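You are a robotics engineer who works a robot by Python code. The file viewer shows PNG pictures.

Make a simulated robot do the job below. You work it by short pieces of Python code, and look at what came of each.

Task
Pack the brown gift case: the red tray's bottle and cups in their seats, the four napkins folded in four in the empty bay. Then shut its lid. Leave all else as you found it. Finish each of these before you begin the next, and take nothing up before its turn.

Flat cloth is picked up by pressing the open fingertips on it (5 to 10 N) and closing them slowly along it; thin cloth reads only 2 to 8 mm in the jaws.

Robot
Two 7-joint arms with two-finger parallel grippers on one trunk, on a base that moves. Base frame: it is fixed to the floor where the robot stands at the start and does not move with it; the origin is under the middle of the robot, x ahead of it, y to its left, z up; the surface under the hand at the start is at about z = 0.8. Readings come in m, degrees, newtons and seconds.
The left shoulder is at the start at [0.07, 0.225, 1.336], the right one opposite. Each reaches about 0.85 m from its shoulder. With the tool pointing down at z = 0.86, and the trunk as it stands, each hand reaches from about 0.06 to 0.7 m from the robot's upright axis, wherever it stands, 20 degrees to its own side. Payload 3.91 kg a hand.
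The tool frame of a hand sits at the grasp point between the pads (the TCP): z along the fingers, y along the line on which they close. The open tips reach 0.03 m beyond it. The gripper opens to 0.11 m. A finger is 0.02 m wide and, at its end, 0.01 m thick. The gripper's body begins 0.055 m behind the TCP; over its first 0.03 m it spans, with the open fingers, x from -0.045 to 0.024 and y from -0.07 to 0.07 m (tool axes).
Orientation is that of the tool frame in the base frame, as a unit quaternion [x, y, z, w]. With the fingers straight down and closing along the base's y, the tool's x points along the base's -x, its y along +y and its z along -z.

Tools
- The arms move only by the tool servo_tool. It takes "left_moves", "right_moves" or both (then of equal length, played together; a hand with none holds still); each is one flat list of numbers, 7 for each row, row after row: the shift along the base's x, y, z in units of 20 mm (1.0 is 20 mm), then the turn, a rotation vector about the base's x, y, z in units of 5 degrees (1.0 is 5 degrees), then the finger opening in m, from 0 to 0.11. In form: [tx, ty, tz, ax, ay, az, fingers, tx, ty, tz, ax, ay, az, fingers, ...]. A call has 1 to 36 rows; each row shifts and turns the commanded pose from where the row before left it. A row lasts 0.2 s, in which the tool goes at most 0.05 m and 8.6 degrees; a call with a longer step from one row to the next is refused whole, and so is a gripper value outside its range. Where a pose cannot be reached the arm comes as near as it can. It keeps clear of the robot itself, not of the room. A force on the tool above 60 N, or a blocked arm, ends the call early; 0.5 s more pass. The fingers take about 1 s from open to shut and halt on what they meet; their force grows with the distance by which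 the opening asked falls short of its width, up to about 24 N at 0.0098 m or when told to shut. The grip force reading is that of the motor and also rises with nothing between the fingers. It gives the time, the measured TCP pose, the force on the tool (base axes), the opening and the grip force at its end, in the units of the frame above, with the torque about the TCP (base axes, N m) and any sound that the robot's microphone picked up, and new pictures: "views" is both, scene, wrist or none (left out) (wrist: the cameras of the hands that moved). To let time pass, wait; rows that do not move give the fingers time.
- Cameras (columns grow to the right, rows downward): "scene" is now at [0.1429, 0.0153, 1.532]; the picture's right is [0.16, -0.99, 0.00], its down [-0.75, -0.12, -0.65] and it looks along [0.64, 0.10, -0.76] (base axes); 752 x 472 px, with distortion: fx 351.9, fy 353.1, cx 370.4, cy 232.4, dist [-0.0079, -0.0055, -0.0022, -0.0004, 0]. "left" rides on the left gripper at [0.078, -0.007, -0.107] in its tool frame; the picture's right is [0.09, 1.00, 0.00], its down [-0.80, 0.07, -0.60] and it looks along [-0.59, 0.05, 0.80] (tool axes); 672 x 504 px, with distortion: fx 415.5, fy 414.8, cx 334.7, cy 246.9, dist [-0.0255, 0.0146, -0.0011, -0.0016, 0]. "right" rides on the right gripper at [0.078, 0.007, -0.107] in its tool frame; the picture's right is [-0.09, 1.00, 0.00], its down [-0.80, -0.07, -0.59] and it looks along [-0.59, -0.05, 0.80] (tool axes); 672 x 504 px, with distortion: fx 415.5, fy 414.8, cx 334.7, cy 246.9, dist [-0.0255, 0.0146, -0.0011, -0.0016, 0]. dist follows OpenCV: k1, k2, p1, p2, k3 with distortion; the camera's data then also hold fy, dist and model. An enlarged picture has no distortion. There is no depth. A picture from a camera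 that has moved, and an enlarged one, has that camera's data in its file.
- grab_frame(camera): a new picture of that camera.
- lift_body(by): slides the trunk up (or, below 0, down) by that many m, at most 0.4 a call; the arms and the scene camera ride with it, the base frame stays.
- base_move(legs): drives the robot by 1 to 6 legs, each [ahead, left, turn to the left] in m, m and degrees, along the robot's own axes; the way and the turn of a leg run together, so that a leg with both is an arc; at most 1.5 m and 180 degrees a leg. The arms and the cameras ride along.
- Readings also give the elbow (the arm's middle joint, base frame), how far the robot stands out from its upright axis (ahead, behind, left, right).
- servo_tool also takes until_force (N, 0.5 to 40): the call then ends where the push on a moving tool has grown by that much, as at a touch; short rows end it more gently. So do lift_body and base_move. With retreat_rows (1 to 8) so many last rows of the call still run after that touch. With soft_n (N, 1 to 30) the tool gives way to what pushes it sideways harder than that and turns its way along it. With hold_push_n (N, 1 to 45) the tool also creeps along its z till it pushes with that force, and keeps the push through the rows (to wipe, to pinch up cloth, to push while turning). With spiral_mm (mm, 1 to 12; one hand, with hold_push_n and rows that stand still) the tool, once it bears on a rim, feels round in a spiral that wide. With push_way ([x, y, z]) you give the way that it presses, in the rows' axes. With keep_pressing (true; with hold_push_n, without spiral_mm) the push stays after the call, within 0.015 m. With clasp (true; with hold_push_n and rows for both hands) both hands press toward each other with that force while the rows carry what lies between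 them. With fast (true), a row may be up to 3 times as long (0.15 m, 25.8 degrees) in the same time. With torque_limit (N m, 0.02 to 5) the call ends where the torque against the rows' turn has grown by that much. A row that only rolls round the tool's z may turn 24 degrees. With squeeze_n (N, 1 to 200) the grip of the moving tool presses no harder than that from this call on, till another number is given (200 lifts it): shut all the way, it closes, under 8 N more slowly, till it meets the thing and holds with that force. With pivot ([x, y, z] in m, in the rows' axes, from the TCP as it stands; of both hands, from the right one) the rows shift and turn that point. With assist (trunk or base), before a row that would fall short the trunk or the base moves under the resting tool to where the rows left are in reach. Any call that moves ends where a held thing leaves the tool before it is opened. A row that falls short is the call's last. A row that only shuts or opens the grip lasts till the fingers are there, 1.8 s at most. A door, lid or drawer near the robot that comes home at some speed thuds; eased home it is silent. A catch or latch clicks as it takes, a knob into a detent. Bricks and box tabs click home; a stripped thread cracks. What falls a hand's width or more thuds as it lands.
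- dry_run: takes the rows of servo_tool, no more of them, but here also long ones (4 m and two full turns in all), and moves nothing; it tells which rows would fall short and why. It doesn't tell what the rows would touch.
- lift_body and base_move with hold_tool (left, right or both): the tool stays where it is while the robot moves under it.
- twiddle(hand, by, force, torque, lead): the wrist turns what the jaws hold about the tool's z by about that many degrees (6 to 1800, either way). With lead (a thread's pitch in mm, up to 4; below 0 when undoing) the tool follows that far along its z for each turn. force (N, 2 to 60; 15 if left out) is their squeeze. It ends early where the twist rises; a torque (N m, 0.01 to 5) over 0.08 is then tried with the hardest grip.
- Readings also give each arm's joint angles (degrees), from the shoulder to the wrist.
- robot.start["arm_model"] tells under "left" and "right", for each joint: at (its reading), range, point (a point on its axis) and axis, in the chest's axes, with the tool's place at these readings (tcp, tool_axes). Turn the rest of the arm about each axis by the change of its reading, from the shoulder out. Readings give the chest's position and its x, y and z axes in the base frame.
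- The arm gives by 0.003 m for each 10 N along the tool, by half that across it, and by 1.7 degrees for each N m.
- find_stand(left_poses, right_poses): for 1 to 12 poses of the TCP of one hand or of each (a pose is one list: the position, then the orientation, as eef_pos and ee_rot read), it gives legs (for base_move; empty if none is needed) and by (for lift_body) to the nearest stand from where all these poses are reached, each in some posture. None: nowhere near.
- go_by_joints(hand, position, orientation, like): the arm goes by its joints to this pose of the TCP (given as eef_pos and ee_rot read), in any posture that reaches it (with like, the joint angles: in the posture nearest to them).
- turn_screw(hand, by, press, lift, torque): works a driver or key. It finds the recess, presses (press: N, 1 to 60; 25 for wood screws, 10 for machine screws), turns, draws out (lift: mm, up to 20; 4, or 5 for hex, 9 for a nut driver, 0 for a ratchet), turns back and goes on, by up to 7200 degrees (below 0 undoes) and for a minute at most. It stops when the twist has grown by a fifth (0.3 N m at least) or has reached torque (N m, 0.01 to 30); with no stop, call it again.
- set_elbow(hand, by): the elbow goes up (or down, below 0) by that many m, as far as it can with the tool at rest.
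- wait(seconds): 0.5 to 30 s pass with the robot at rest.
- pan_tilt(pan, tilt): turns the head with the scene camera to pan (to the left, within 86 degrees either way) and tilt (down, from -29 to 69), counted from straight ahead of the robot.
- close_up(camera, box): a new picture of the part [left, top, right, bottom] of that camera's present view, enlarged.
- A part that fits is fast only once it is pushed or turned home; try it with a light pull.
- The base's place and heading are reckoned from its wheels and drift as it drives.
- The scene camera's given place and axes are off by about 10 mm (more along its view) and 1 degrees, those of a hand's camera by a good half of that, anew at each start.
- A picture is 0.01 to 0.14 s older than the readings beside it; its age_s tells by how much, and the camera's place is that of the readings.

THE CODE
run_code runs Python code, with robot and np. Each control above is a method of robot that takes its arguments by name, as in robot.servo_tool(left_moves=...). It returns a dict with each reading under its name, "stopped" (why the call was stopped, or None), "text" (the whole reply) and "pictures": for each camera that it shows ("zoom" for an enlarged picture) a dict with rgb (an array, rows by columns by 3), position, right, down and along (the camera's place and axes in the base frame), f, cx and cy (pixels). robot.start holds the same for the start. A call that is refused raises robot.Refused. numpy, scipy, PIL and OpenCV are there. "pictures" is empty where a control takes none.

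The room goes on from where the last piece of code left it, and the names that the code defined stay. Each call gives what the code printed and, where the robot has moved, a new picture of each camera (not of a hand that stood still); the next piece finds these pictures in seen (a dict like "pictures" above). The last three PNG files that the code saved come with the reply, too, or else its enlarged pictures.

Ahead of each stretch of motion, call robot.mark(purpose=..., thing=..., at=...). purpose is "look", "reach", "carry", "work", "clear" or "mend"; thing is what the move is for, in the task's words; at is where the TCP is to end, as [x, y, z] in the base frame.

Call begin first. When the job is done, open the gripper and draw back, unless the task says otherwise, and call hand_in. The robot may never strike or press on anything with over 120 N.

Request:
begin()

```text
The code runs in /workdir/runs/start0.
time: 0.0
left_eef_pos: [0.507, 0.347, 1.269]
left_ee_rot: [0.001, 1.0, -0.001, 0.0]
left_wrist_force: [0.0, 0.0, 0.0]
left_wrist_torque: [0.0, 0.0, 0.0]
left_width: 0.1099
left_grip_force: 0.1
left_joint angles: [-28.4, 144.2, 27.8, 88.7, -76.0, 45.7, 121.8]
left_elbow: [0.204, 0.393, 1.546]
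right_eef_pos: [0.4924, -0.1435, 1.2688]
right_ee_rot: [0.0, 1.0, 0.0, 0.0]
right_wrist_force: [0.0, 0.0, 0.0]
right_wrist_torque: [0.0, 0.0, 0.0]
right_width: 0.1099
right_grip_force: 0.1
right_joint angles: [144.2, 22.7, -129.7, 96.1, -71.9, 46.7, 153.3]
right_elbow: [0.246, -0.327, 1.558]
trunk travel left (down, up): [-0.831, 0.109]
robot x, y, heading: [-0.0031, 0.0009, -0.1]
stands out: [0.56, 0.26, 0.47, 0.4]
chest position: [0.0055, 0.001, 1.3355]
chest axes: [[1.0, 0.0, -0.0041], [0.0, 1.0, -0.0008], [0.0041, 0.0008, 1.0]]
head pan, tilt: [9.2, 49.0]
at 0 s; pictures: scene, right, left
```

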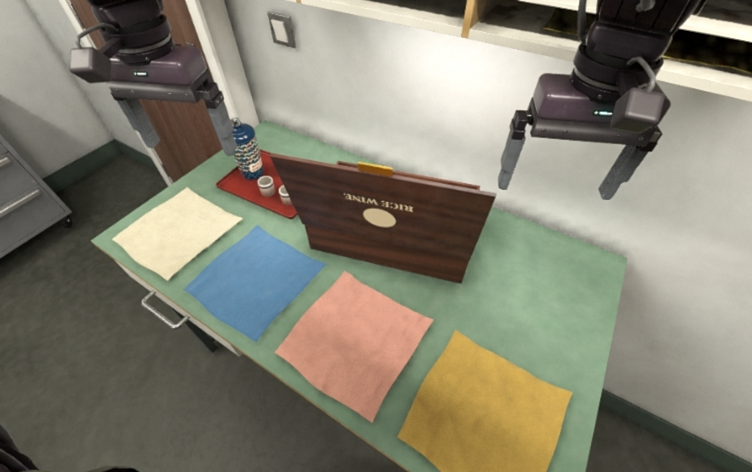

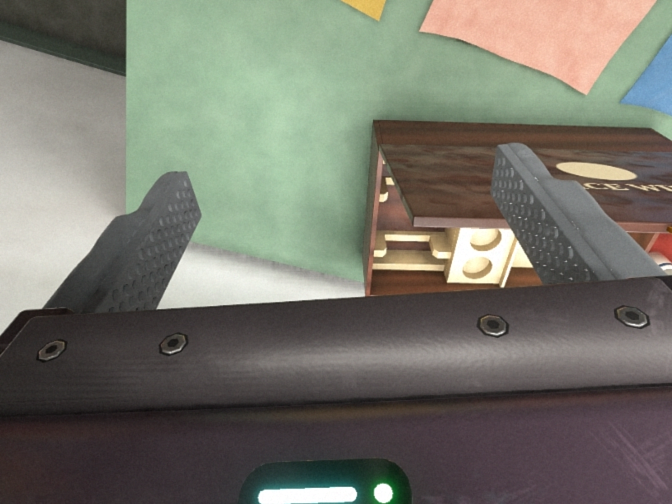

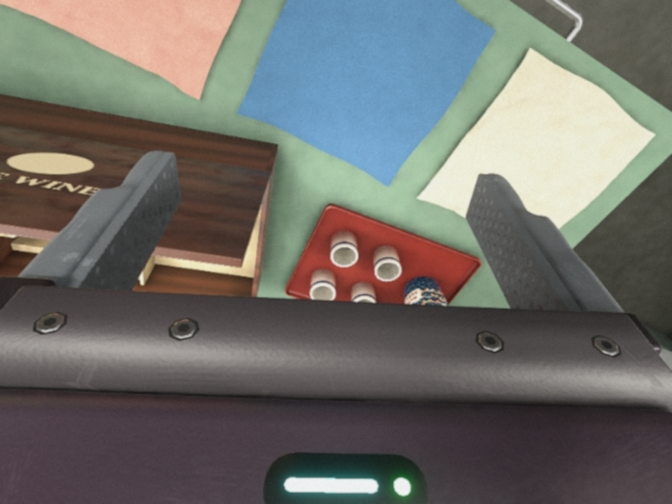

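```python
import numpy as np, cv2, json
from PIL import Image
st=robot.start
print(st.keys())
for k,v in st['pictures'].items():
    print(k,{a:(b if a!='rgb' else b.shape) for a,b in v.items()})
print(st['arm_model'])
r=robot.close_up(camera='scene',box=[190,100,350,230])
print(r['text'])
z=r['pictures']['zoom']; print({a:(b if a!='rgb' else b.shape) for a,b in z.items()})
```

```text
dict_keys(['stopped', 'text', 'time', 'left_eef_pos', 'left_ee_rot', 'left_wrist_force', 'left_wrist_torque', 'left_width', 'left_grip_force', 'left_joint angles', 'left_elbow', 'right_eef_pos', 'right_ee_rot', 'right_wrist_force', 'right_wrist_torque', 'right_width', 'right_grip_force', 'right_joint angles', 'right_elbow', 'trunk travel left (down, up)', 'robot x, y, heading', 'stands out', 'chest position', 'chest axes', 'head pan, tilt', 'pictures', 'arm_model'])
scene {'position': array([0.1429, 0.0153, 1.532 ]), 'right': array([ 1.605e-01, -9.870e-01,  1.000e-04]), 'down': array([-0.7477, -0.1217, -0.6527]), 'along': array([ 0.6443,  0.1047, -0.7576]), 'f': 351.9, 'cx': 370.4, 'cy': 232.4, 'fy': 353.1, 'dist': array([-0.0079, -0.0055, -0.0022, -0.0004,  0.    ]), 'model': 'radial', 'age_s': 0.081, 'rgb': (472, 752, 3)}
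right {'position': array([ 0.4149, -0.1356,  1.3763]), 'right': array([ 8.690e-02,  9.963e-01, -6.000e-04]), 'down': array([ 0.8013, -0.0695,  0.5943]), 'along': array([ 0.592 , -0.0522, -0.8042]), 'f': 415.5, 'cx': 334.7, 'cy': 246.9, 'fy': 414.8, 'dist': array([-0.0255,  0.0146, -0.0011, -0.0016,  0.    ]), 'model': 'radial', 'age_s': 0.084, 'rgb': (504, 672, 3)}
left {'position': array([0.4296, 0.3407, 1.3753]), 'right': array([-8.610e-02,  9.963e-01, -6.000e-04]), 'down': array([0.8009, 0.0696, 0.5949]), 'along': array([ 0.5926,  0.0507, -0.8039]), 'f': 415.5, 'cx': 334.7, 'cy': 246.9, 'fy': 414.8, 'dist': array([-0.0255,  0.0146, -0.0011, -0.0016,  0.    ]), 'model': 'radial', 'age_s': 0.091, 'rgb': (504, 672, 3)}
{'left': {'at': [-28.4, 144.21, 27.85, 88.73, -76.02, 45.71, 121.75], 'range': [[-66.0, 170.0], [-23.0, 147.0], [-147.0, 147.0], [2.0, 144.0], [-84.0, 84.0], [-115.0, 115.0], [-172.0, 172.0]], 'point': [[0.0645, 0.154, 0.0006], [0.0645, 0.224, 0.0006], [0.099, 0.2766, 0.065], [0.1976, 0.3917, 0.2118], [0.4661, 0.2993, 0.1803], [0.4949, 0.3449, 0.1282], [0.4954, 0.3449, 0.0732]], 'axis': [[0.0, -1.0, -0.0008], [0.8816, 0.0004, -0.472], [-0.3829, -0.5842, -0.7156], [0.1678, 0.7178, -0.6757], [-0.3626, -0.5925, -0.7194], [-0.849, 0.5283, -0.0072], [-0.0088, -0.0006, 1.0]], 'slides': [False, False, False, False, False, False, False], 'tcp': [0.4966, 0.345, -0.0618], 'tool_axes': [[-1.0, 0.0024, -0.0088], [0.0024, 1.0, 0.0007], [0.0088, 0.0006, -1.0]]}, 'right': {'at': [144.24, 22.71, -129.68, 96.11, -71.86, 46.7, 153.25], 'range': [[-66.0, 170.0], [-23.0, 147.0], [-147.0, 147.0], [2.0, 144.0], [-84.0, 84.0], [-115.0, 115.0], [-172.0, 172.0]], 'point': [[0.0645, -0.156, 0.0003], [0.0645, -0.226, 0.0003], [0.1128, -0.2608, 0.0678], [0.2392, -0.3278, 0.2228], [0.4313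, -0.1211, 0.1783], [0.4805, -0.1456, 0.1272], [0.4809, -0.1455, 0.0722]], 'axis': [[0.0, -1.0, -0.0008], [0.8138, 0.0004, -0.5811], [0.536, -0.3867, 0.7504], [-0.483, 0.5885, 0.6483], [0.6066, -0.309, 0.7325], [0.4496, 0.8932, 0.0045], [0.0081, 0.0009, -1.0]], 'slides': [False, False, False, False, False, False, False], 'tcp': [0.482, -0.1454, -0.0628], 'tool_axes': [[-1.0, -0.0005, -0.0081], [-0.0005, 1.0, 0.0009], [0.0081, 0.0009, -1.0]]}}
3.64 times; it has an f, cx and cy of its own
{'position': array([0.1429, 0.0153, 1.532 ]), 'right': array([ 1.605e-01, -9.870e-01,  1.000e-04]), 'down': array([-0.7477, -0.1217, -0.6527]), 'along': array([ 0.6443,  0.1047, -0.7576]), 'f': 1280.0, 'cx': 741.7, 'cy': 479.5, 'age_s': 0.081, 'rgb': (472, 752, 3)}
at 0 s; pictures: 002_zoom.png
```

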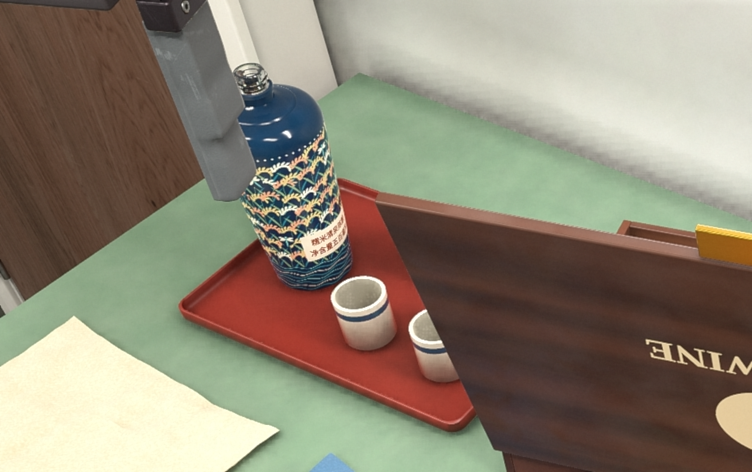

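```python
import os
from scipy.spatial.transform import Rotation as R
def ray(p,u,v):
    if 'dist' in p and p.get('dist') is not None:
        K=np.array([[p['f'],0,p['cx']],[0,p.get('fy',p['f']),p['cy']],[0,0,1]])
        x,y=cv2.undistortPoints(np.array([[[u,v]]],float),K,np.array(p['dist'],float))[0,0]
    else:
        x=(u-p['cx'])/p['f']; y=(v-p['cy'])/p.get('fy',p['f'])
    d=np.array(p['along'])+x*np.array(p['right'])+y*np.array(p['down'])
    return np.array(p['position']),d/np.linalg.norm(d)
def onz(p,u,v,z):
    o,d=ray(p,u,v); return o+d*(z-o[2])/d[2]
def proj(p,P):
    P=np.atleast_2d(np.array(P,float))-np.array(p['position'])
    x=P@np.array(p['right']); y=P@np.array(p['down']); z=P@np.array(p['along'])
    x=x/z;y=y/z
    if 'dist' in p and p.get('dist') is not None:
        k1,k2,p1,p2,k3=p['dist']; r2=x*x+y*y; c=1+k1*r2+k2*r2*r2+k3*r2**3
        x,y=x*c+2*p1*x*y+p2*(r2+2*x*x), y*c+p1*(r2+2*y*y)+2*p2*x*y
    return np.stack([p['f']*x+p['cx'],p.get('fy',p['f'])*y+p['cy']],1)
def tri(*obs):
    A=np.zeros((3,3));b=np.zeros(3);rs=[]
    for p,u,v in obs:
        o,d=ray(p,u,v);M=np.eye(3)-np.outer(d,d);A+=M;b+=M@o;rs.append((o,M))
    X=np.linalg.solve(A,b)
    return X,[round(float(np.linalg.norm(M@(X-o))),4) for o,M in rs]
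np.set_printoptions(precision=4,suppress=True)
S0=st['pictures']
Z={}
Z['r1']=robot.close_up(camera='right',box=[350,100,672,320])['pictures']['zoom']
Z['l1']=robot.close_up(camera='left',box=[260,170,500,330])['pictures']['zoom']
Z['s1']=robot.close_up(camera='scene',box=[250,130,520,300])['pictures']['zoom']
```

```text
at 0 s; pictures: 003_zoom.png, 004_zoom.png, 005_zoom.png
```

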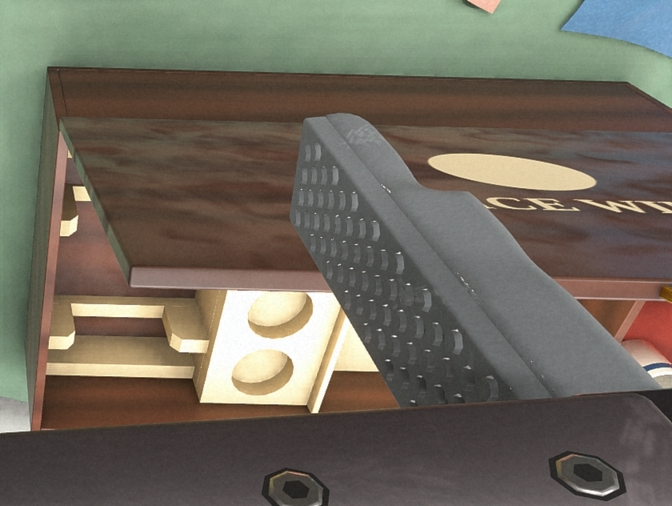

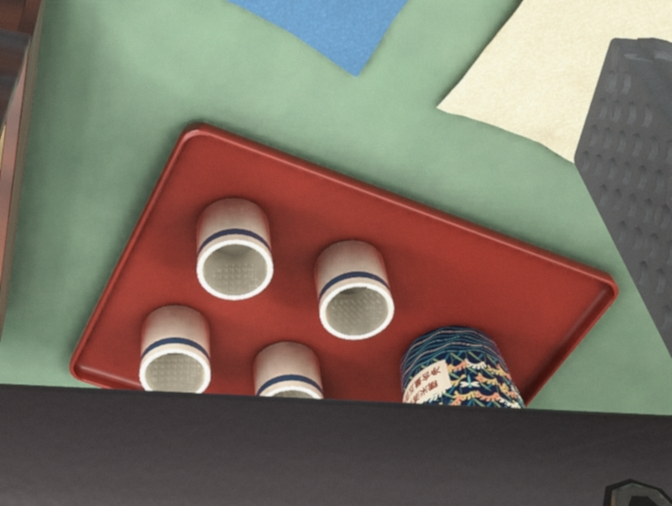

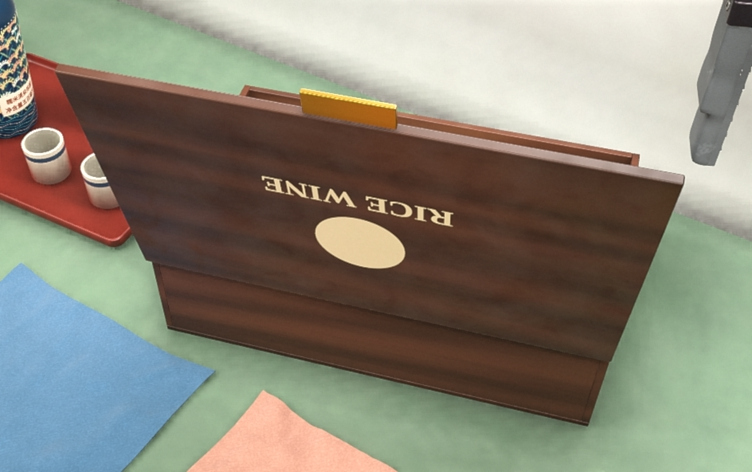

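```python
s,l,rr=S0['scene'],S0['left'],S0['right']
print('blue c',tri((s,326,263),(l,238,113),(rr,621,102)))
print('pink top',tri((s,345,271),(l,200,99),(rr,586,95)))
print('pink right',tri((s,433,320),(rr,419,32)))
print('yel top',tri((s,456,331),(rr,380,21)))
print('blue top',tri((s,257,226),(l,389,186)))
print('cream',tri((s,242,219),(l,417,198)))
print('case nr bot',tri((Z['s1'],587,425),(Z['r1'],49,67)))
print('case nl bot',tri((Z['s1'],168,329),(l,277,144),(Z['r1'],628,82)))
print('lid r top',tri((Z['s1'],683,181),(Z['r1'],131,268)))
print('lid r bot',tri((Z['s1'],612,361),(Z['r1'],63,118)))
print('lid l top',tri((Z['s1'],57,69),(l,241,261)))
print('lid l bot',tri((Z['s1'],147,260),(l,273,170)))
for nm,(u,v) in dict(t_nl=(91,241),t_fl=(263,121),t_fr=(627,259),t_r=(590,470),t_n=(410,470)).items():
    print(nm,onz(s,u,v,0.8))
for nm,pts in dict(cream=[(187,187),(242,219),(168,280),(112,239)],blue=[(257,226),(326,263),(257,341),(185,289)],pink=[(345,271),(433,320),(372,421),(275,352)],yel=[(456,331),(573,393),(398,436)]).items():
    print(nm,[onz(s,u,v,0.8)[:2] for u,v in pts])
```

```text
blue c (array([0.6226, 0.2196, 0.8263]), [0.0155, 0.0089, 0.0098])
pink top (array([0.6091, 0.1702, 0.8242]), [0.0165, 0.009, 0.0102])
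pink right (array([ 0.4994, -0.0541,  0.866 ]), [0.0056, 0.0056])
yel top (array([ 0.4836, -0.099 ,  0.8665]), [0.008, 0.008])
blue top (array([0.7508, 0.4515, 0.7731]), [0.0087, 0.0087])
cream (array([0.7636, 0.4996, 0.7814]), [0.0081, 0.0081])
case nr bot (array([ 0.5886, -0.1084,  0.8811]), [0.0059, 0.0059])
case nl bot (array([0.6611, 0.2712, 0.8268]), [0.0164, 0.0093, 0.0097])
lid r top (array([ 0.5412, -0.1034,  1.181 ]), [0.001, 0.001])
lid r bot (array([ 0.5806, -0.1079,  0.9761]), [0.0055, 0.0055])
lid l top (array([0.6357, 0.2847, 1.1295]), [0.0045, 0.0045])
lid l bot (array([0.6824, 0.2769, 0.8863]), [0.0087, 0.0087])
t_nl [0.6122 0.8566 0.8   ]
t_fl [1.2448 0.6044 0.8   ]
t_fr [ 0.7813 -0.5552  0.8   ]
t_r [ 0.2851 -0.3518  0.8   ]
t_n [ 0.2371 -0.0396  0.8   ]
cream [array([0.8557, 0.7055]), array([0.7559, 0.4843]), array([0.532 , 0.5841]), array([0.6281, 0.8043])]
blue [array([0.7375, 0.4324]), array([0.6456, 0.2119]), array([0.4187, 0.3099]), array([0.515 , 0.5298])]
pink [array([0.6293, 0.1589]), array([ 0.5303, -0.0655]), array([0.3035, 0.0382]), array([0.4017, 0.2631])]
yel [array([ 0.5117, -0.1172]), array([ 0.4153, -0.3477]), array([ 0.2863, -0.013 ])]
at 0 s; pictures: none, as the robot has not moved
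```

```python
for nm,obs in dict(blue=[(s,326,263),(l,238,113),(rr,621,102)],pink=[(s,345,271),(l,200,99),(rr,586,95)],pr=[(s,433,320),(rr,419,32)],cream=[(s,242,219),(l,417,198)],cream2=[(s,112,239),(l,655,134)],cream3=[(s,168,280),(l,528,47)]).items():
    print(nm,[onz(p,u,v,0.8)[:2] for p,u,v in obs])
Z['sf_r']=robot.close_up(camera='scene',box=[480,90,680,215])['pictures']['zoom']
Z['sf_l']=robot.close_up(camera='scene',box=[90,65,260,172])['pictures']['zoom']
Z['s_low']=robot.close_up(camera='scene',box=[60,230,440,472])['pictures']['zoom']
for h in ['left','right']:
    P=np.array(st[h+'_eef_pos']);Rm=R.from_quat(st[h+'_ee_rot']).as_matrix()
    pts=[P+Rm@np.array([x,y,0.03]) for y in (-0.065,-0.055,0.055,0.065) for x in (-0.01,0.01)]
    print(h,proj(Z['sf_'+h[0]],pts).round(1).tolist())
    print(h,proj(S0[h],pts).round(1).tolist())
```

```text
blue [array([0.6456, 0.2119]), array([0.6339, 0.2229]), array([0.6251, 0.2439])]
pink [array([0.6293, 0.1589]), array([0.6188, 0.1721]), array([0.6114, 0.1926])]
pr [array([ 0.5303, -0.0655]), array([ 0.5144, -0.0384])]
cream [array([0.7559, 0.4843]), array([0.7461, 0.4988])]
cream2 [array([0.6281, 0.8043]), array([0.611 , 0.8224])]
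cream3 [array([0.532 , 0.5841]), array([0.5154, 0.5961])]
left [[597.6, 353.9], [570.0, 391.7], [568.2, 350.9], [539.8, 388.6], [252.7, 319.0], [216.8, 354.9], [224.8, 316.1], [188.2, 351.9]]
left [[161.7, 207.1], [152.8, 158.6], [188.2, 209.0], [181.4, 160.8], [469.3, 229.8], [484.3, 185.1], [493.6, 231.6], [510.5, 187.3]]
right [[436.1, 378.9], [452.1, 420.8], [404.4, 375.6], [419.3, 417.3], [64.8, 340.4], [69.2, 379.9], [34.8, 337.3], [38.3, 376.6]]
right [[172.6, 230.6], [155.6, 186.3], [196.9, 228.8], [181.7, 184.2], [476.0, 208.4], [482.3, 160.7], [502.1, 206.5], [510.4, 158.5]]
at 0 s; pictures: 006_zoom.png, 007_zoom.png, 008_zoom.png
```

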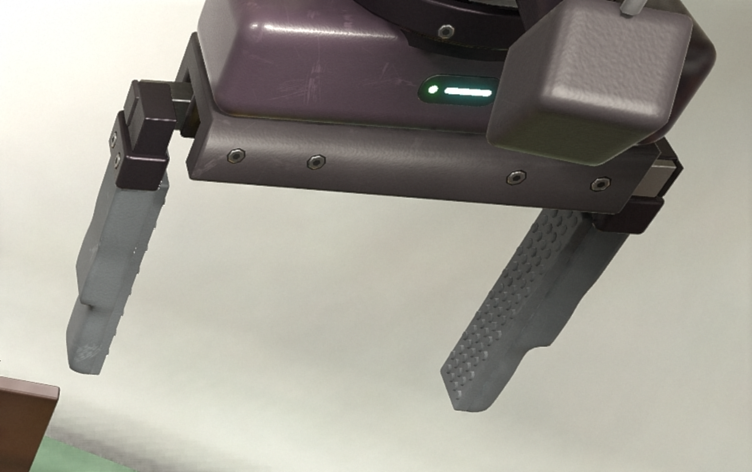

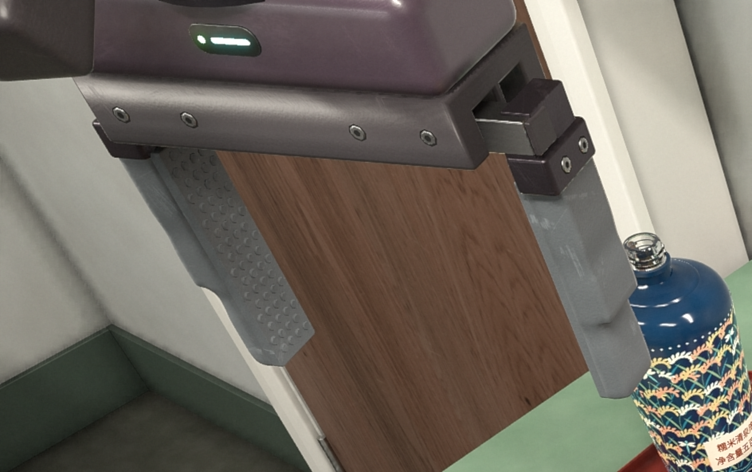

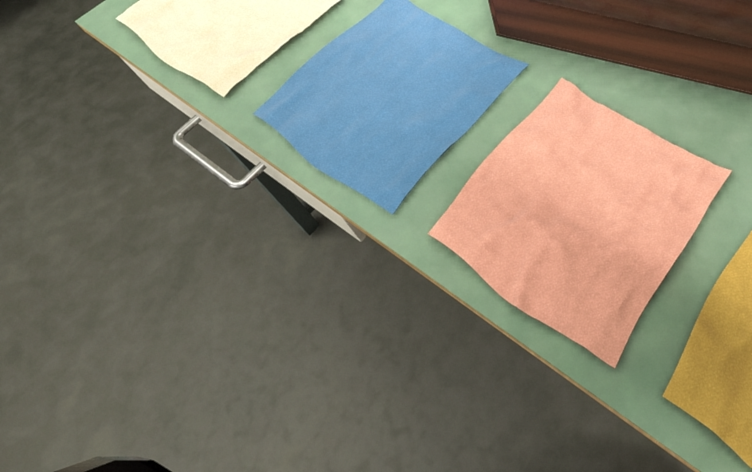

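```python
robot.mark(purpose='look',thing='room under the table',at=list(st['left_eef_pos']))
r=robot.pan_tilt(pan=-15,tilt=69)
print(r['text'])
S1=r['pictures']['scene']
```

```text
time: 1.3
left_eef_pos: [0.5068, 0.3466, 1.2691]
left_ee_rot: [0.001, 1.0, -0.001, 0.0]
left_wrist_force: [-0.3, 0.1, 0.3]
left_wrist_torque: [-0.01, -0.06, -0.01]
left_width: 0.1099
left_grip_force: 0.0
left_joint angles: [-28.4, 144.2, 27.9, 88.7, -76.1, 45.8, 121.7]
left_elbow: [0.204, 0.393, 1.546]
right_eef_pos: [0.4927, -0.1438, 1.2689]
right_ee_rot: [0.0, 1.0, -0.001, -0.001]
right_wrist_force: [0.0, 0.4, -0.7]
right_wrist_torque: [0.0, -0.03, 0.09]
right_width: 0.1099
right_grip_force: 0.1
right_joint angles: [144.2, 22.6, -129.8, 96.0, -71.9, 46.8, 153.1]
right_elbow: [0.246, -0.326, 1.558]
trunk travel left (down, up): [-0.831, 0.109]
robot x, y, heading: [-0.0031, 0.0009, -0.1]
stands out: [0.56, 0.26, 0.47, 0.4]
chest position: [0.0055, 0.001, 1.3355]
chest axes: [[1.0, 0.0, -0.0041], [0.0, 1.0, -0.0008], [0.0041, 0.0008, 1.0]]
head pan, tilt: [-15.1, 68.7]
at 1 s; pictures: scene
```

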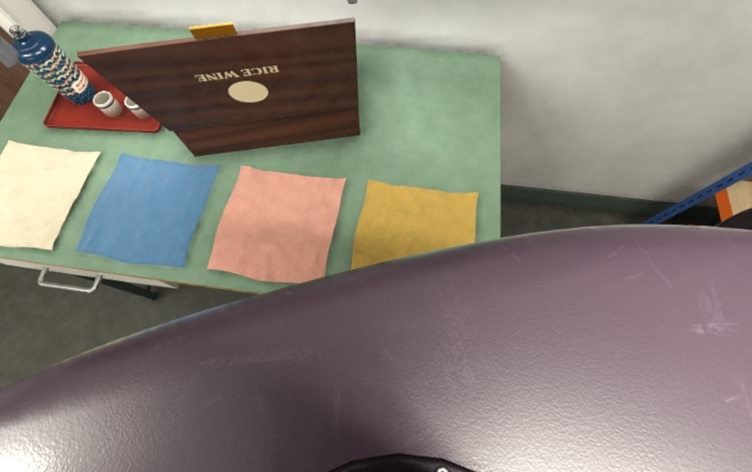

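```python
robot.mark(purpose='look',thing='room at the right end of the table',at=list(st['left_eef_pos']))
r=robot.pan_tilt(pan=-60,tilt=42)
S2=r['pictures']['scene']
for S in (S1,S2): print({a:b for a,b in S.items() if a!='rgb'})
```

```text
{'position': array([ 0.1155, -0.0148,  1.5062]), 'right': array([-0.2601, -0.9656,  0.0018]), 'down': array([-0.9013,  0.2422, -0.3591]), 'along': array([ 0.3463, -0.0951, -0.9333]), 'f': 351.9, 'cx': 370.4, 'cy': 232.4, 'fy': 353.1, 'dist': array([-0.0079, -0.0055, -0.0022, -0.0004,  0.    ]), 'model': 'radial', 'age_s': 0.09}
{'position': array([ 0.1037, -0.0811,  1.5435]), 'right': array([-0.8668, -0.4987,  0.0039]), 'down': array([-0.3364,  0.5789, -0.7428]), 'along': array([ 0.3681, -0.6452, -0.6695]), 'f': 351.9, 'cx': 370.4, 'cy': 232.4, 'fy': 353.1, 'dist': array([-0.0079, -0.0055, -0.0022, -0.0004,  0.    ]), 'model': 'radial', 'age_s': 0.103}
at 3 s; pictures: scene
```

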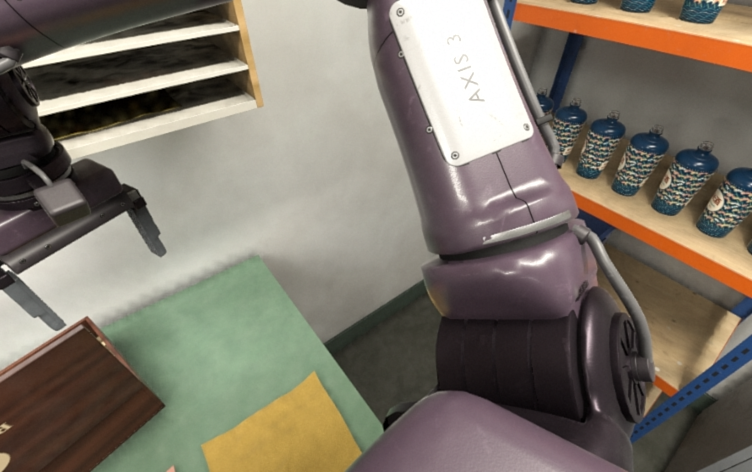

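```python
def crop(p,box,scale=4,name='c.png',pts=None,grid=10,lines=None):
    img=p['rgb'] if isinstance(p,dict) else p
    x0,y0,x1,y1=[int(b) for b in box]
    M=np.array([[scale,0,-scale*x0],[0,scale,-scale*y0]],float)
    out=cv2.warpAffine(np.ascontiguousarray(img),M,(int((x1-x0)*scale),int((y1-y0)*scale)),flags=cv2.INTER_CUBIC)
    if grid:
        for x in range((x0//grid+1)*grid,x1,grid):
            X=int((x-x0)*scale); cv2.line(out,(X,0),(X,6),(255,255,0),1)
            if (x//grid)%2==0: cv2.putText(out,str(x),(X-12,18),0,0.38,(255,255,0),1)
        for y in range((y0//grid+1)*grid,y1,grid):
            Y=int((y-y0)*scale); cv2.line(out,(0,Y),(6,Y),(255,255,0),1)
            if (y//grid)%2==0: cv2.putText(out,str(y),(8,Y+4),0,0.38,(255,255,0),1)
    if pts is not None:
        for u,v in pts:
            if np.isfinite(u) and abs(u)<1e4 and abs(v)<1e4: cv2.drawMarker(out,(int(round((u-x0)*scale)),int(round((v-y0)*scale))),(255,0,255),cv2.MARKER_CROSS,9,1)
    if lines is not None:
        for L in lines:
            L=((np.array(L)-[x0,y0])*scale*16).round().astype(np.int32)
            cv2.polylines(out,[L],False,(0,255,255),1,cv2.LINE_AA,4)
    if name: Image.fromarray(out).save(name)
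    return out
def tiles(items,name,half=12,scale=7,cols=6):
    ims=[]
    for lab,p,u,v in items:
        x0=u-half;y0=v-half
        M=np.array([[scale,0,-scale*x0],[0,scale,-scale*y0]],float)
        o=cv2.warpAffine(np.ascontiguousarray(p['rgb']),M,(2*half*scale,2*half*scale),flags=cv2.INTER_CUBIC)
        c=half*scale
        for a,b in (((c-12,c),(c-4,c)),((c+4,c),(c+12,c)),((c,c-12),(c,c-4)),((c,c+4),(c,c+12))): cv2.line(o,a,b,(255,0,255),1)
        cv2.putText(o,lab,(2,12),0,0.42,(255,255,0),1); cv2.rectangle(o,(0,0),(2*c-1,2*c-1),(0,0,0),1)
        ims.append(o)
    while len(ims)%cols: ims.append(np.zeros_like(ims[0]))
    Image.fromarray(np.vstack([np.hstack(ims[i:i+cols]) for i in range(0,len(ims),cols)])).save(name)
Z['l_a']=robot.close_up(camera='left',box=[20,130,300,340])['pictures']['zoom']
Z['l_b']=robot.close_up(camera='left',box=[390,150,670,360])['pictures']['zoom']
Z['r_a']=robot.close_up(camera='right',box=[20,155,300,365])['pictures']['zoom']
Z['r_b']=robot.close_up(camera='right',box=[390,125,670,335])['pictures']['zoom']
Image.fromarray(np.vstack([np.hstack([Z['l_a']['rgb'],Z['l_b']['rgb']]),np.hstack([Z['r_a']['rgb'],Z['r_b']['rgb']])])).save('f.png')
print(Z['l_a']['rgb'].shape)
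```

```text
(506, 672, 3)
at 3 s; pictures: f.png
```

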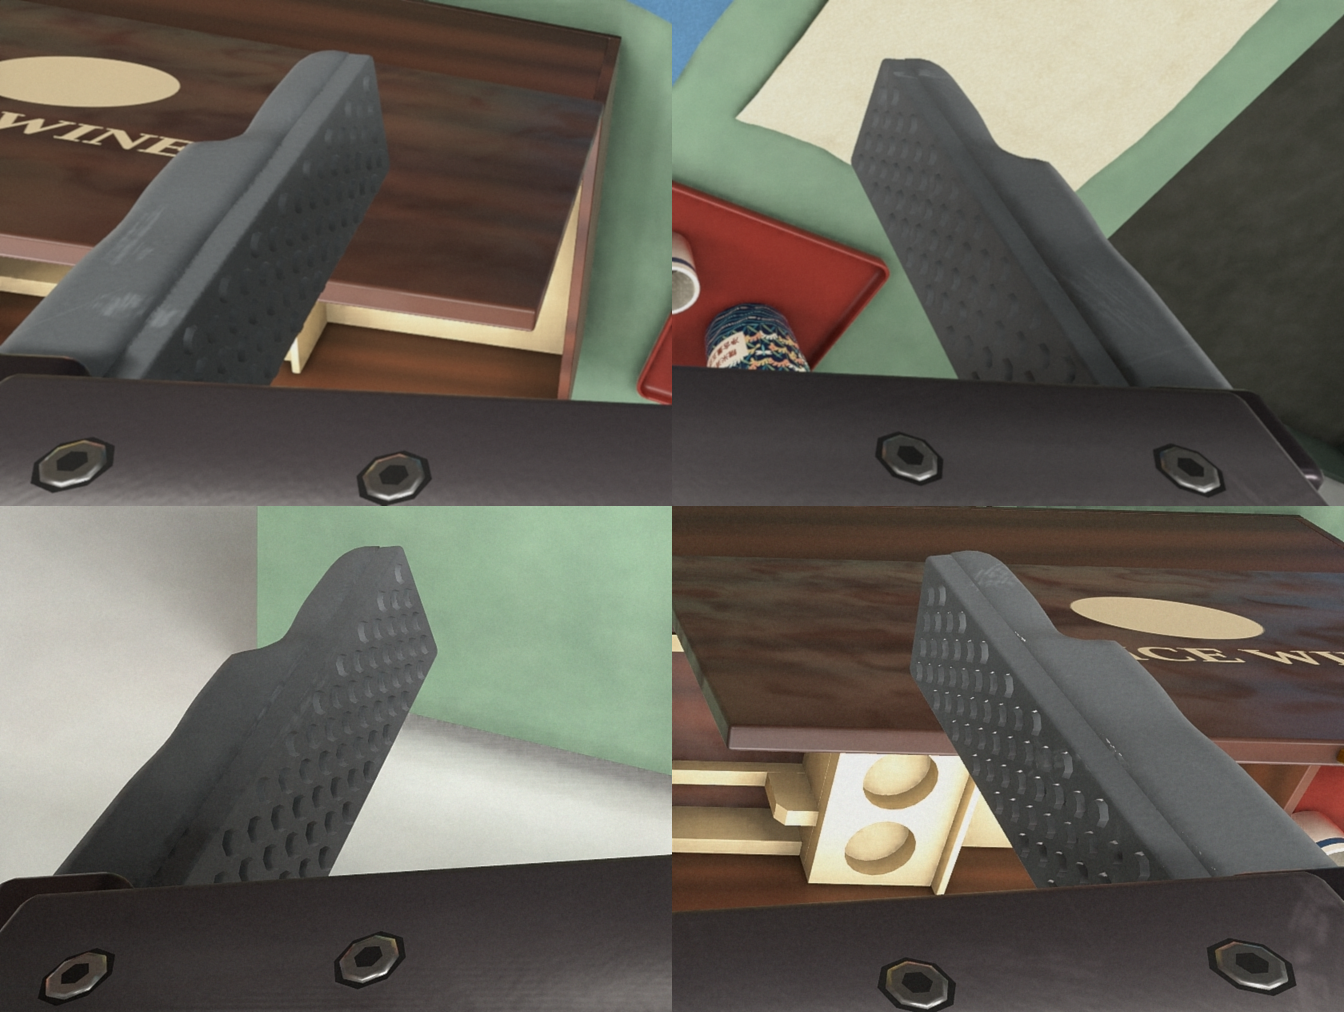

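```python
PIC={'s0':S0['scene'],'s1':S1,'s2':S2,'l0':S0['left'],'r0':S0['right']}
cand={
'blue_fr':dict(s0=(326,263),s1=(219,166),l0=(238,113),r0=(621,102)),
'blue_fl':dict(s0=(257,226),s1=(122,153),l0=(389,186)),
'blue_nl':dict(s0=(185,289),s1=(78,249),l0=(496,31)),
'pink_fl':dict(s0=(345,271),s1=(242,166),l0=(200,99),r0=(586,95)),
'pink_fr':dict(s0=(433,320),s1=(346,178),r0=(419,32),s2=(171,466)),
'yel_fl':dict(s0=(456,331),s1=(369,180),r0=(380,21),s2=(203,444)),
'yel_fr':dict(s0=(573,393),s1=(478,193),s2=(315,372)),
'cream_fr':dict(s0=(242,219),s1=(100,152),l0=(417,198)),
'cream_nl':dict(s0=(112,239),l0=(655,134)),
'cream_nr':dict(s0=(168,280),s1=(52,250),l0=(528,47)),
'case_nr':dict(s0=(461,283),s1=(360,135),r0=(373,120),s2=(164,406)),
'case_nl':dict(s0=(310,248),s1=(194,156),l0=(277,144),r0=(651,128)),
'tab_fr':dict(s0=(627,259),s1=(500,57),s2=(258,255)),
}
items=[(n+' '+k,PIC[k],u,v) for n,d in cand.items() for k,(u,v) in d.items()]
tiles(items,'t.png',half=10,scale=8,cols=8)
```

```text
at 3 s; pictures: t.png
```

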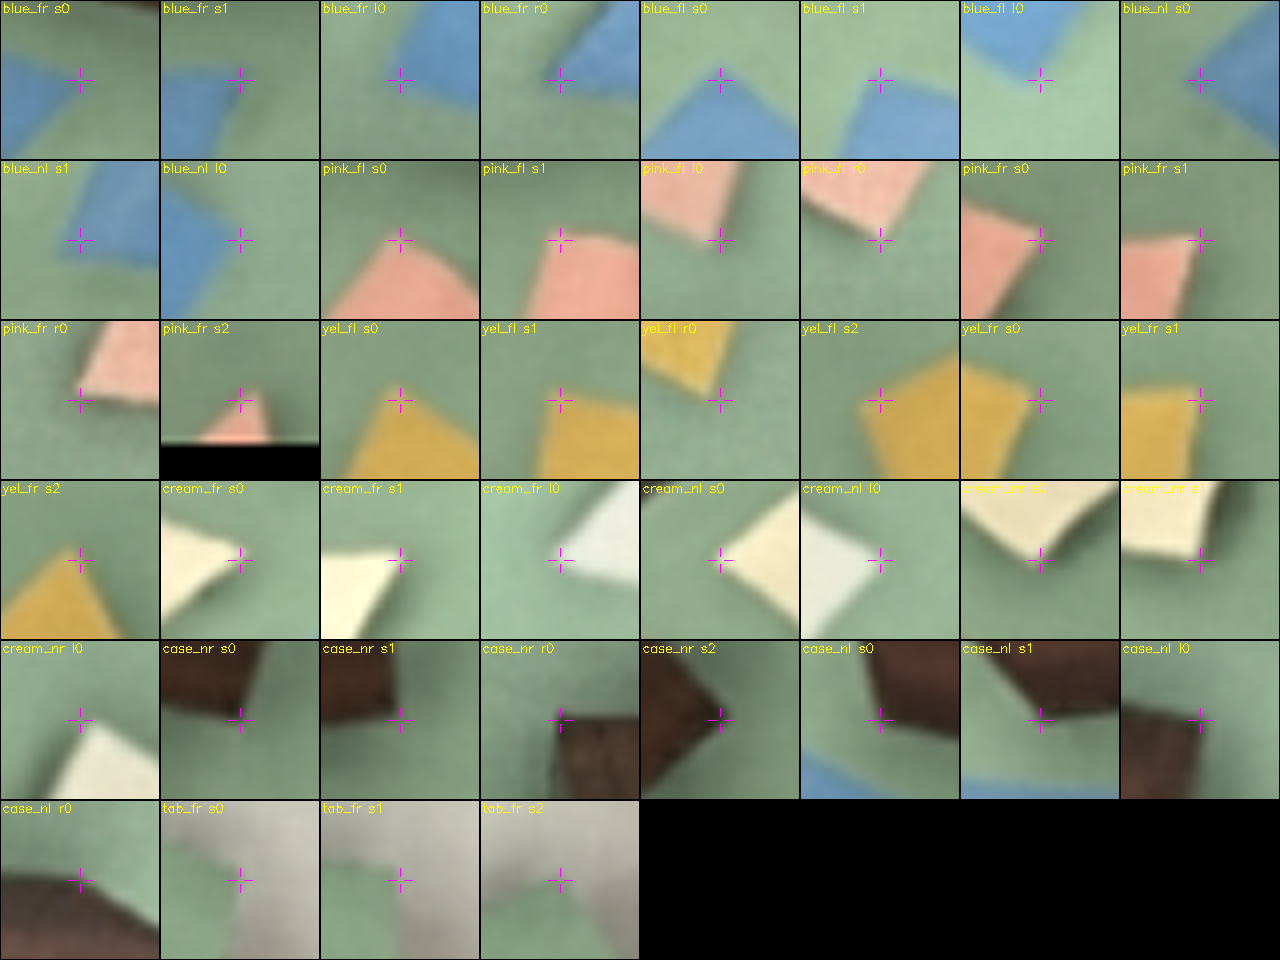

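```python
from scipy.optimize import least_squares
PCAM={}; PSTAND={}; PHAND={}
def reg(name,p,cam,reading,stand=0):
    PIC[name]=p; PCAM[name]=cam; PSTAND[name]=stand
    PHAND[name]={h:(np.array(reading[h+'_eef_pos']),R.from_quat(reading[h+'_ee_rot']).as_matrix()) for h in ('left','right')}
for n,c in (('s0','scene'),('s1','scene'),('s2','scene'),('l0','left'),('r0','right')): reg(n,PIC[n],c,st)
for n in Z: reg(n,Z[n],{'s':'scene','l':'left','r':'right'}[n[0]],st) if n not in('r1','l1','s1') else None
reg('zr1',Z['r1'],'right',st);reg('zl1',Z['l1'],'left',st);reg('zs1',Z['s1'],'scene',st)
OBS={
'blue_fr':dict(s0=(326.3,263),s1=(219.3,165),l0=(236,114.5),r0=(619.7,102.3)),
'blue_fl':dict(s0=(257,224.8),s1=(121,152.3),l0=(387.8,187)),
'blue_nl':dict(s0=(183.7,289),s1=(75.3,251.3),l0=(495.8,30.5)),
'pink_fl':dict(s0=(344,269.8),s1=(240.5,165),l0=(199,100),r0=(586,95)),
'pink_fr':dict(s0=(433,319),s1=(345.3,177.4),r0=(418.4,31),s2=(173,464.3)),
'yel_fl':dict(s0=(455,329.2),s1=(367.7,178.8),r0=(378.5,20.7),s2=(200.3,444.5)),
'yel_fr':dict(s0=(572,391.7),s1=(478,191.2),s2=(314,370)),
'cream_fr':dict(s0=(242.7,218.4),s1=(100.5,150.8),l0=(416.3,198.5)),
'cream_nl':dict(s0=(111.6,239),l0=(655,134)),
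'cream_nr':dict(s0=(167.7,281),s1=(52,250),l0=(529.3,46.7)),
'case_nr':dict(s0=(461,283),s1=(360,134.5),r0=(372.6,119.5),s2=(165.3,406)),
'case_nl':dict(s0=(309.7,248),s1=(194,156),l0=(277.5,143.5),r0=(651,127.5)),
'tab_fr':dict(s0=(627,258),s1=(500,55.5),s2=(258,254.5)),
'lid_rt':dict(zs1=(683,181),zr1=(131,268)),
'lid_rb':dict(zs1=(612,361),zr1=(63,118)),
'lid_lt':dict(zs1=(57,69),l_a=(537,311)),
'lid_lb':dict(zs1=(147,260),l_a=(604,104)),
'oval':dict(zs1=(360,243),zr1=(512,171),l_a=(76,82)),
}
ONT={n:(0.0,0.001) if n.startswith(('case_n','tab')) else (0.003,0.003) for n in OBS if not n.startswith(('lid','oval'))}
# tool-frame features: name -> prior, sigma
TF={'fnm':([0.01,-0.055,0.03],[.0015,.0005,.001]),'ffm':([-0.01,-0.055,0.03],[.0015,.0005,.001]),'fnp':([0.01,0.055,0.03],[.0015,.0005,.001]),'ffp':([-0.01,0.055,0.03],[.0015,.0005,.001]),
 'sc0':([0.022,-0.055,-0.062],[.01]*3),'sc1':([0.022,-0.03,-0.062],[.01]*3),'sc2':([0.022,0.03,-0.062],[.01]*3),'sc3':([0.022,0.055,-0.062],[.01]*3)}
TOBS=[('l_a','left','fnm',373,56),('l_a','left','ffm',389,165),('l_b','left','fnp',211,60),('l_b','left','ffp',180,160),
('l_a','left','sc0',72,463),('l_a','left','sc1',394,475),('l_b','left','sc2',237,457),('l_b','left','sc3',518,469),
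('r_a','right','fnm',401,40),('r_a','right','ffm',437,145),('r_b','right','fnp',255,51),('r_b','right','ffp',239,166),
('r_a','right','sc0',77,469),('r_a','right','sc1',370,453),('r_b','right','sc2',245,477),('r_b','right','sc3',580,459),
('sf_r','right','sc3',237,156),('sf_r','right','sc2',317,162),('sf_r','right','sc1',517,177),('sf_r','right','sc0',601,184),('sf_r','right','ffm',441,372),('sf_r','right','fnm',456,409),('sf_r','right','fnp',99,374),
('sf_l','left','sc3',121,115),('sf_l','left','sc2',189,120),('sf_l','left','sc1',357,132),('sf_l','left','sc0',428,137),('sf_l','left','ffp',314,333),('sf_l','left','fnp',280,366),('sf_l','left','fnm',604,397)]
CAL={c:np.zeros(6) for c in ('scene','left','right')}
STAND={0:np.zeros(3)}; STANDC={0:np.zeros(2)}
def s2w(k,par=None):
    a=STAND[k] if par is None else par
    Rz=R.from_rotvec([0,0,a[2]]).as_matrix(); c=np.r_[STANDC[k],0]
    return Rz, c-Rz@c+np.r_[a[:2],0]
def fix(p,cam,cal=None,stand=None,spar=None):
    c=(cal or CAL)[cam]
    B=np.stack([p['right'],p['down'],p['along']],1)
    U,_,Vt=np.linalg.svd(B);B=U@Vt
    pos=np.array(p['position'])+B@c[:3]; B=B@R.from_rotvec(c[3:]).as_matrix()
    if stand is not None:
        Rz,t=s2w(stand,spar); pos=Rz@pos+t; B=Rz@B
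    q=dict(p);q.update(position=pos,right=B[:,0],down=B[:,1],along=B[:,2]);return q
def W(name): return fix(PIC[name],PCAM[name],stand=PSTAND[name])
PT={}; TAB=[0.8]; EXTRA=[]
def BA(verbose=True):
    names=list(OBS); tn=list(TF); sk=[k for k in STAND if k!=0]
    for n in names:
        if n not in PT:
            o=[(W(k),*uv) for k,uv in OBS[n].items()]
            PT[n]=onz(*o[0],TAB[0]) if n in ONT else tri(*o)[0]
    x0=np.concatenate([CAL['scene'],CAL['left'],CAL['right'],TAB]+[STAND[k] for k in sk]+[PT[n] for n in names]+[np.array(TF[n][0],float) for n in tn])
    def unpack(x):
        cal=dict(scene=x[:6],left=x[6:12],right=x[12:18]);zt=x[18];i=19
        sp={0:np.zeros(3)}
        for k in sk: sp[k]=x[i:i+3];i+=3
        P={n:x[i+3*j:i+3*j+3] for j,n in enumerate(names)};i+=3*len(names)
        T={n:x[i+3*j:i+3*j+3] for j,n in enumerate(tn)}
        return cal,zt,sp,P,T
    def f(x,rep=False):
        cal,zt,sp,P,T=unpack(x);res=[];cache={};lab=[]
        def cam(k,w=True):
            if (k,w) not in cache: cache[k,w]=fix(PIC[k],PCAM[k],cal,PSTAND[k] if w else None,sp[PSTAND[k]])
            return cache[k,w]
        for n in names:
            for k,uv in OBS[n].items():
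                c=cam(k); e=(proj(c,P[n])[0]-uv)/(0.6*max(1,c['f']/500)); res+=list(e); lab.append((n,k,e))
            if n in ONT: res.append((P[n][2]-zt-ONT[n][0])/ONT[n][1])
        for k,h,n,u,v in TOBS:
            p0,Rm=PHAND[k][h];c=cam(k,False); e=(proj(c,p0+Rm@T[n])[0]-(u,v))/(3.0); res+=list(e); lab.append((n,k,e))
        for n in tn: res+=list((T[n]-TF[n][0])/TF[n][1])
        res+=list((T['fnm']-T['fnp']*[1,-1,1])/0.0003)+list((T['ffm']-T['ffp']*[1,-1,1])/0.0003)+list((T['fnm']-T['ffm']*[-1,1,1])/0.0003)
        for c,(a,b) in dict(scene=(0.008,1.0),left=(0.004,0.6),right=(0.004,0.6)).items():
            res+=list(cal[c][:3]/a)+list(cal[c][3:]/np.radians(b))
        res.append((zt-0.8)/0.03)
        for k in sk: res+=list(sp[k]/[0.03,0.03,0.05])
        for g in EXTRA: res+=list(np.atleast_1d(g(P,zt)))
        return lab if rep else np.array(res)
    so=least_squares(f,x0,loss='soft_l1',f_scale=2,x_scale=0.01,max_nfev=30)
    cal,zt,sp,P,T=unpack(so.x)
    CAL.update(cal);TAB[0]=zt;STAND.update(sp);PT.update(P)
    if verbose:
        sd=np.sqrt(np.diag(np.linalg.inv(so.jac.T@so.jac)))
        for i,c in enumerate(CAL): print(c,(CAL[c][:3]*1000).round(1),np.degrees(CAL[c][3:]).round(2),'sd',(sd[6*i:6*i+3]*1000).round(1),np.degrees(sd[6*i+3:6*i+6]).round(2))
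        print('table',round(zt,4),round(sd[18],4),'cost',round(so.cost,1),'stands',{k:(v*[1000,1000,57.3]).round(2) for k,v in sp.items()})
        print('big',[(n,k,e.round(1)) for n,k,e in f(so.x,True) if np.abs(e).max()>2])
    return T
T=BA()
for n in PT: print(n,PT[n])
print(T)
```

```text
scene [-6.  -0.5 -7.2] [-0.23 -0.95  0.36] sd [1.3 0.9 0.7] [0.08 0.11 0.04]
left [ 0.7  4.1 -0.1] [0.   0.44 0.89] sd [0.4 0.5 0.7] [0.14 0.13 0.1 ]
right [-1.3  3.4  3.6] [-0.43 -0.61  0.17] sd [0.3 0.5 0.7] [0.14 0.1  0.11]
table 0.8028 0.0022 cost 37.7 stands {0: array([0., 0., 0.])}
big [('lid_rb', 'zs1', array([-6.5,  0. ])), ('lid_rb', 'zr1', array([-1. ,  2.1])), ('oval', 'zs1', array([-0.8, -2.2]))]
blue_fr [0.6349 0.2296 0.8054]
blue_fl [0.7333 0.4564 0.805 ]
blue_nl [0.505  0.5585 0.8038]
pink_fl [0.6199 0.1806 0.8059]
pink_fr [ 0.5216 -0.047   0.8063]
yel_fl [ 0.5056 -0.0957  0.8049]
yel_fr [ 0.4076 -0.3248  0.8059]
cream_fr [0.75   0.5048 0.8058]
cream_nl [0.6184 0.8338 0.8063]
cream_nr [0.5195 0.607  0.8059]
case_nr [ 0.629  -0.1083  0.8027]
case_nl [0.6758 0.2863 0.8032]
tab_fr [ 0.7695 -0.5286  0.8028]
lid_rt [ 0.571  -0.1015  1.1469]
lid_rb [ 0.628  -0.1054  0.8971]
lid_lt [0.6207 0.294  1.1441]
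lid_lb [0.6712 0.2877 0.9046]
oval [0.6212 0.093  1.0139]
{'fnm': array([ 0.0094, -0.0555,  0.0302]), 'ffm': array([-0.0094, -0.0554,  0.0302]), 'fnp': array([0.0094, 0.0555, 0.0302]), 'ffp': array([-0.0095,  0.0554,  0.0301]), 'sc0': array([ 0.0227, -0.0459, -0.0631]), 'sc1': array([ 0.0228, -0.0252, -0.0632]), 'sc2': array([ 0.0225,  0.0252, -0.0629]), 'sc3': array([ 0.0225,  0.046 , -0.063 ])}
at 3 s; pictures: none, as the robot has not moved
```

```python
reg('zb',z,'scene',st)
zb,zl1,zr1,zs1=W('zb'),W('zl1'),W('zr1'),W('zs1')
print('cupA rim',tri((zb,360,297),(zl1,356,310)))
print('tray nl',tri((zb,180,306),(zl1,617,288)))
print('tray nr',tri((zb,458,425),(zl1,192,125)))
for nm,(u,v) in dict(A=(356,310),B=(234,269),C=(174,376),D=(289,412)).items(): print(nm,onz(zl1,u,v,0.855))
a=onz(zl1,195,269,0.855);b=onz(zl1,273,269,0.855);print('cup dia',np.linalg.norm(a-b))
print('bottle base',onz(zb,313,268,0.81),onz(zl1,452,362,0.81), np.linalg.norm(onz(zl1,402,360,0.815)-onz(zl1,502,362,0.815)))
s0,s1_,s2_=W('s0'),W('s1'),W('s2')
print('bottle top',tri((zb,250,72),(s1_,16,30)))
print('case far r',tri((zs1,638,155),(zr1,31,428)))
print('case far l top',onz(zs1,245,86,0.9),onz(zs1,638,155,0.9))
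print('table', onz(s0,91,241,.803),onz(s0,263,121,.803),onz(s0,627,258,.803),onz(s0,590,470,.803),onz(s0,410,470,.803))
print('floor wall',onz(s2_,332,355,0),onz(s2_,428,290,0),onz(s1_,503,195,0),onz(s1_,640,222,0))
crop(PIC['s0'],(280,0,752,130),2.5,'a.png',grid=20)
crop(PIC['s2'],(0,0,376,200),3,'b.png',grid=20)
Image.fromarray(cv2.resize(Z['r1']['rgb'][100:440,20:440],None,fx=3,fy=3,interpolation=cv2.INTER_CUBIC)).save('c.png')
```

```text
cupA rim (array([0.8711, 0.474 , 0.8407]), [0.0008, 0.0008])
tray nl (array([0.869 , 0.644 , 0.8091]), [0.0001, 0.0001])
tray nr (array([0.7723, 0.3665, 0.8057]), [0.0017, 0.0017])
A [0.8603 0.4702 0.855 ]
B [0.8347 0.3957 0.855 ]
C [0.9199 0.3666 0.855 ]
D [0.946  0.4408 0.855 ]
cup dia 0.044608814755203736
bottle base [0.9326 0.5489 0.81  ] [0.9373 0.5519 0.81  ] 0.06624995903356483
bottle top (array([0.9875, 0.5804, 0.9666]), [0.0, 0.0])
case far r (array([ 0.8627, -0.1361,  0.9118]), [0.0009, 0.0009])
case far l top [0.9252 0.259  0.9   ] [ 0.8775 -0.1387  0.9   ]
table [0.6052 0.8915 0.803 ] [1.2384 0.6319 0.803 ] [ 0.7691 -0.5278  0.803 ] [ 0.2764 -0.3323  0.803 ] [ 0.2274 -0.0224  0.803 ]
floor wall [ 0.7058 -0.6998  0.    ] [ 0.4672 -1.2846  0.    ] [ 0.6916 -0.7937  0.    ] [ 0.3925 -1.3497  0.    ]
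at 3 s; pictures: a.png, b.png, c.png
```

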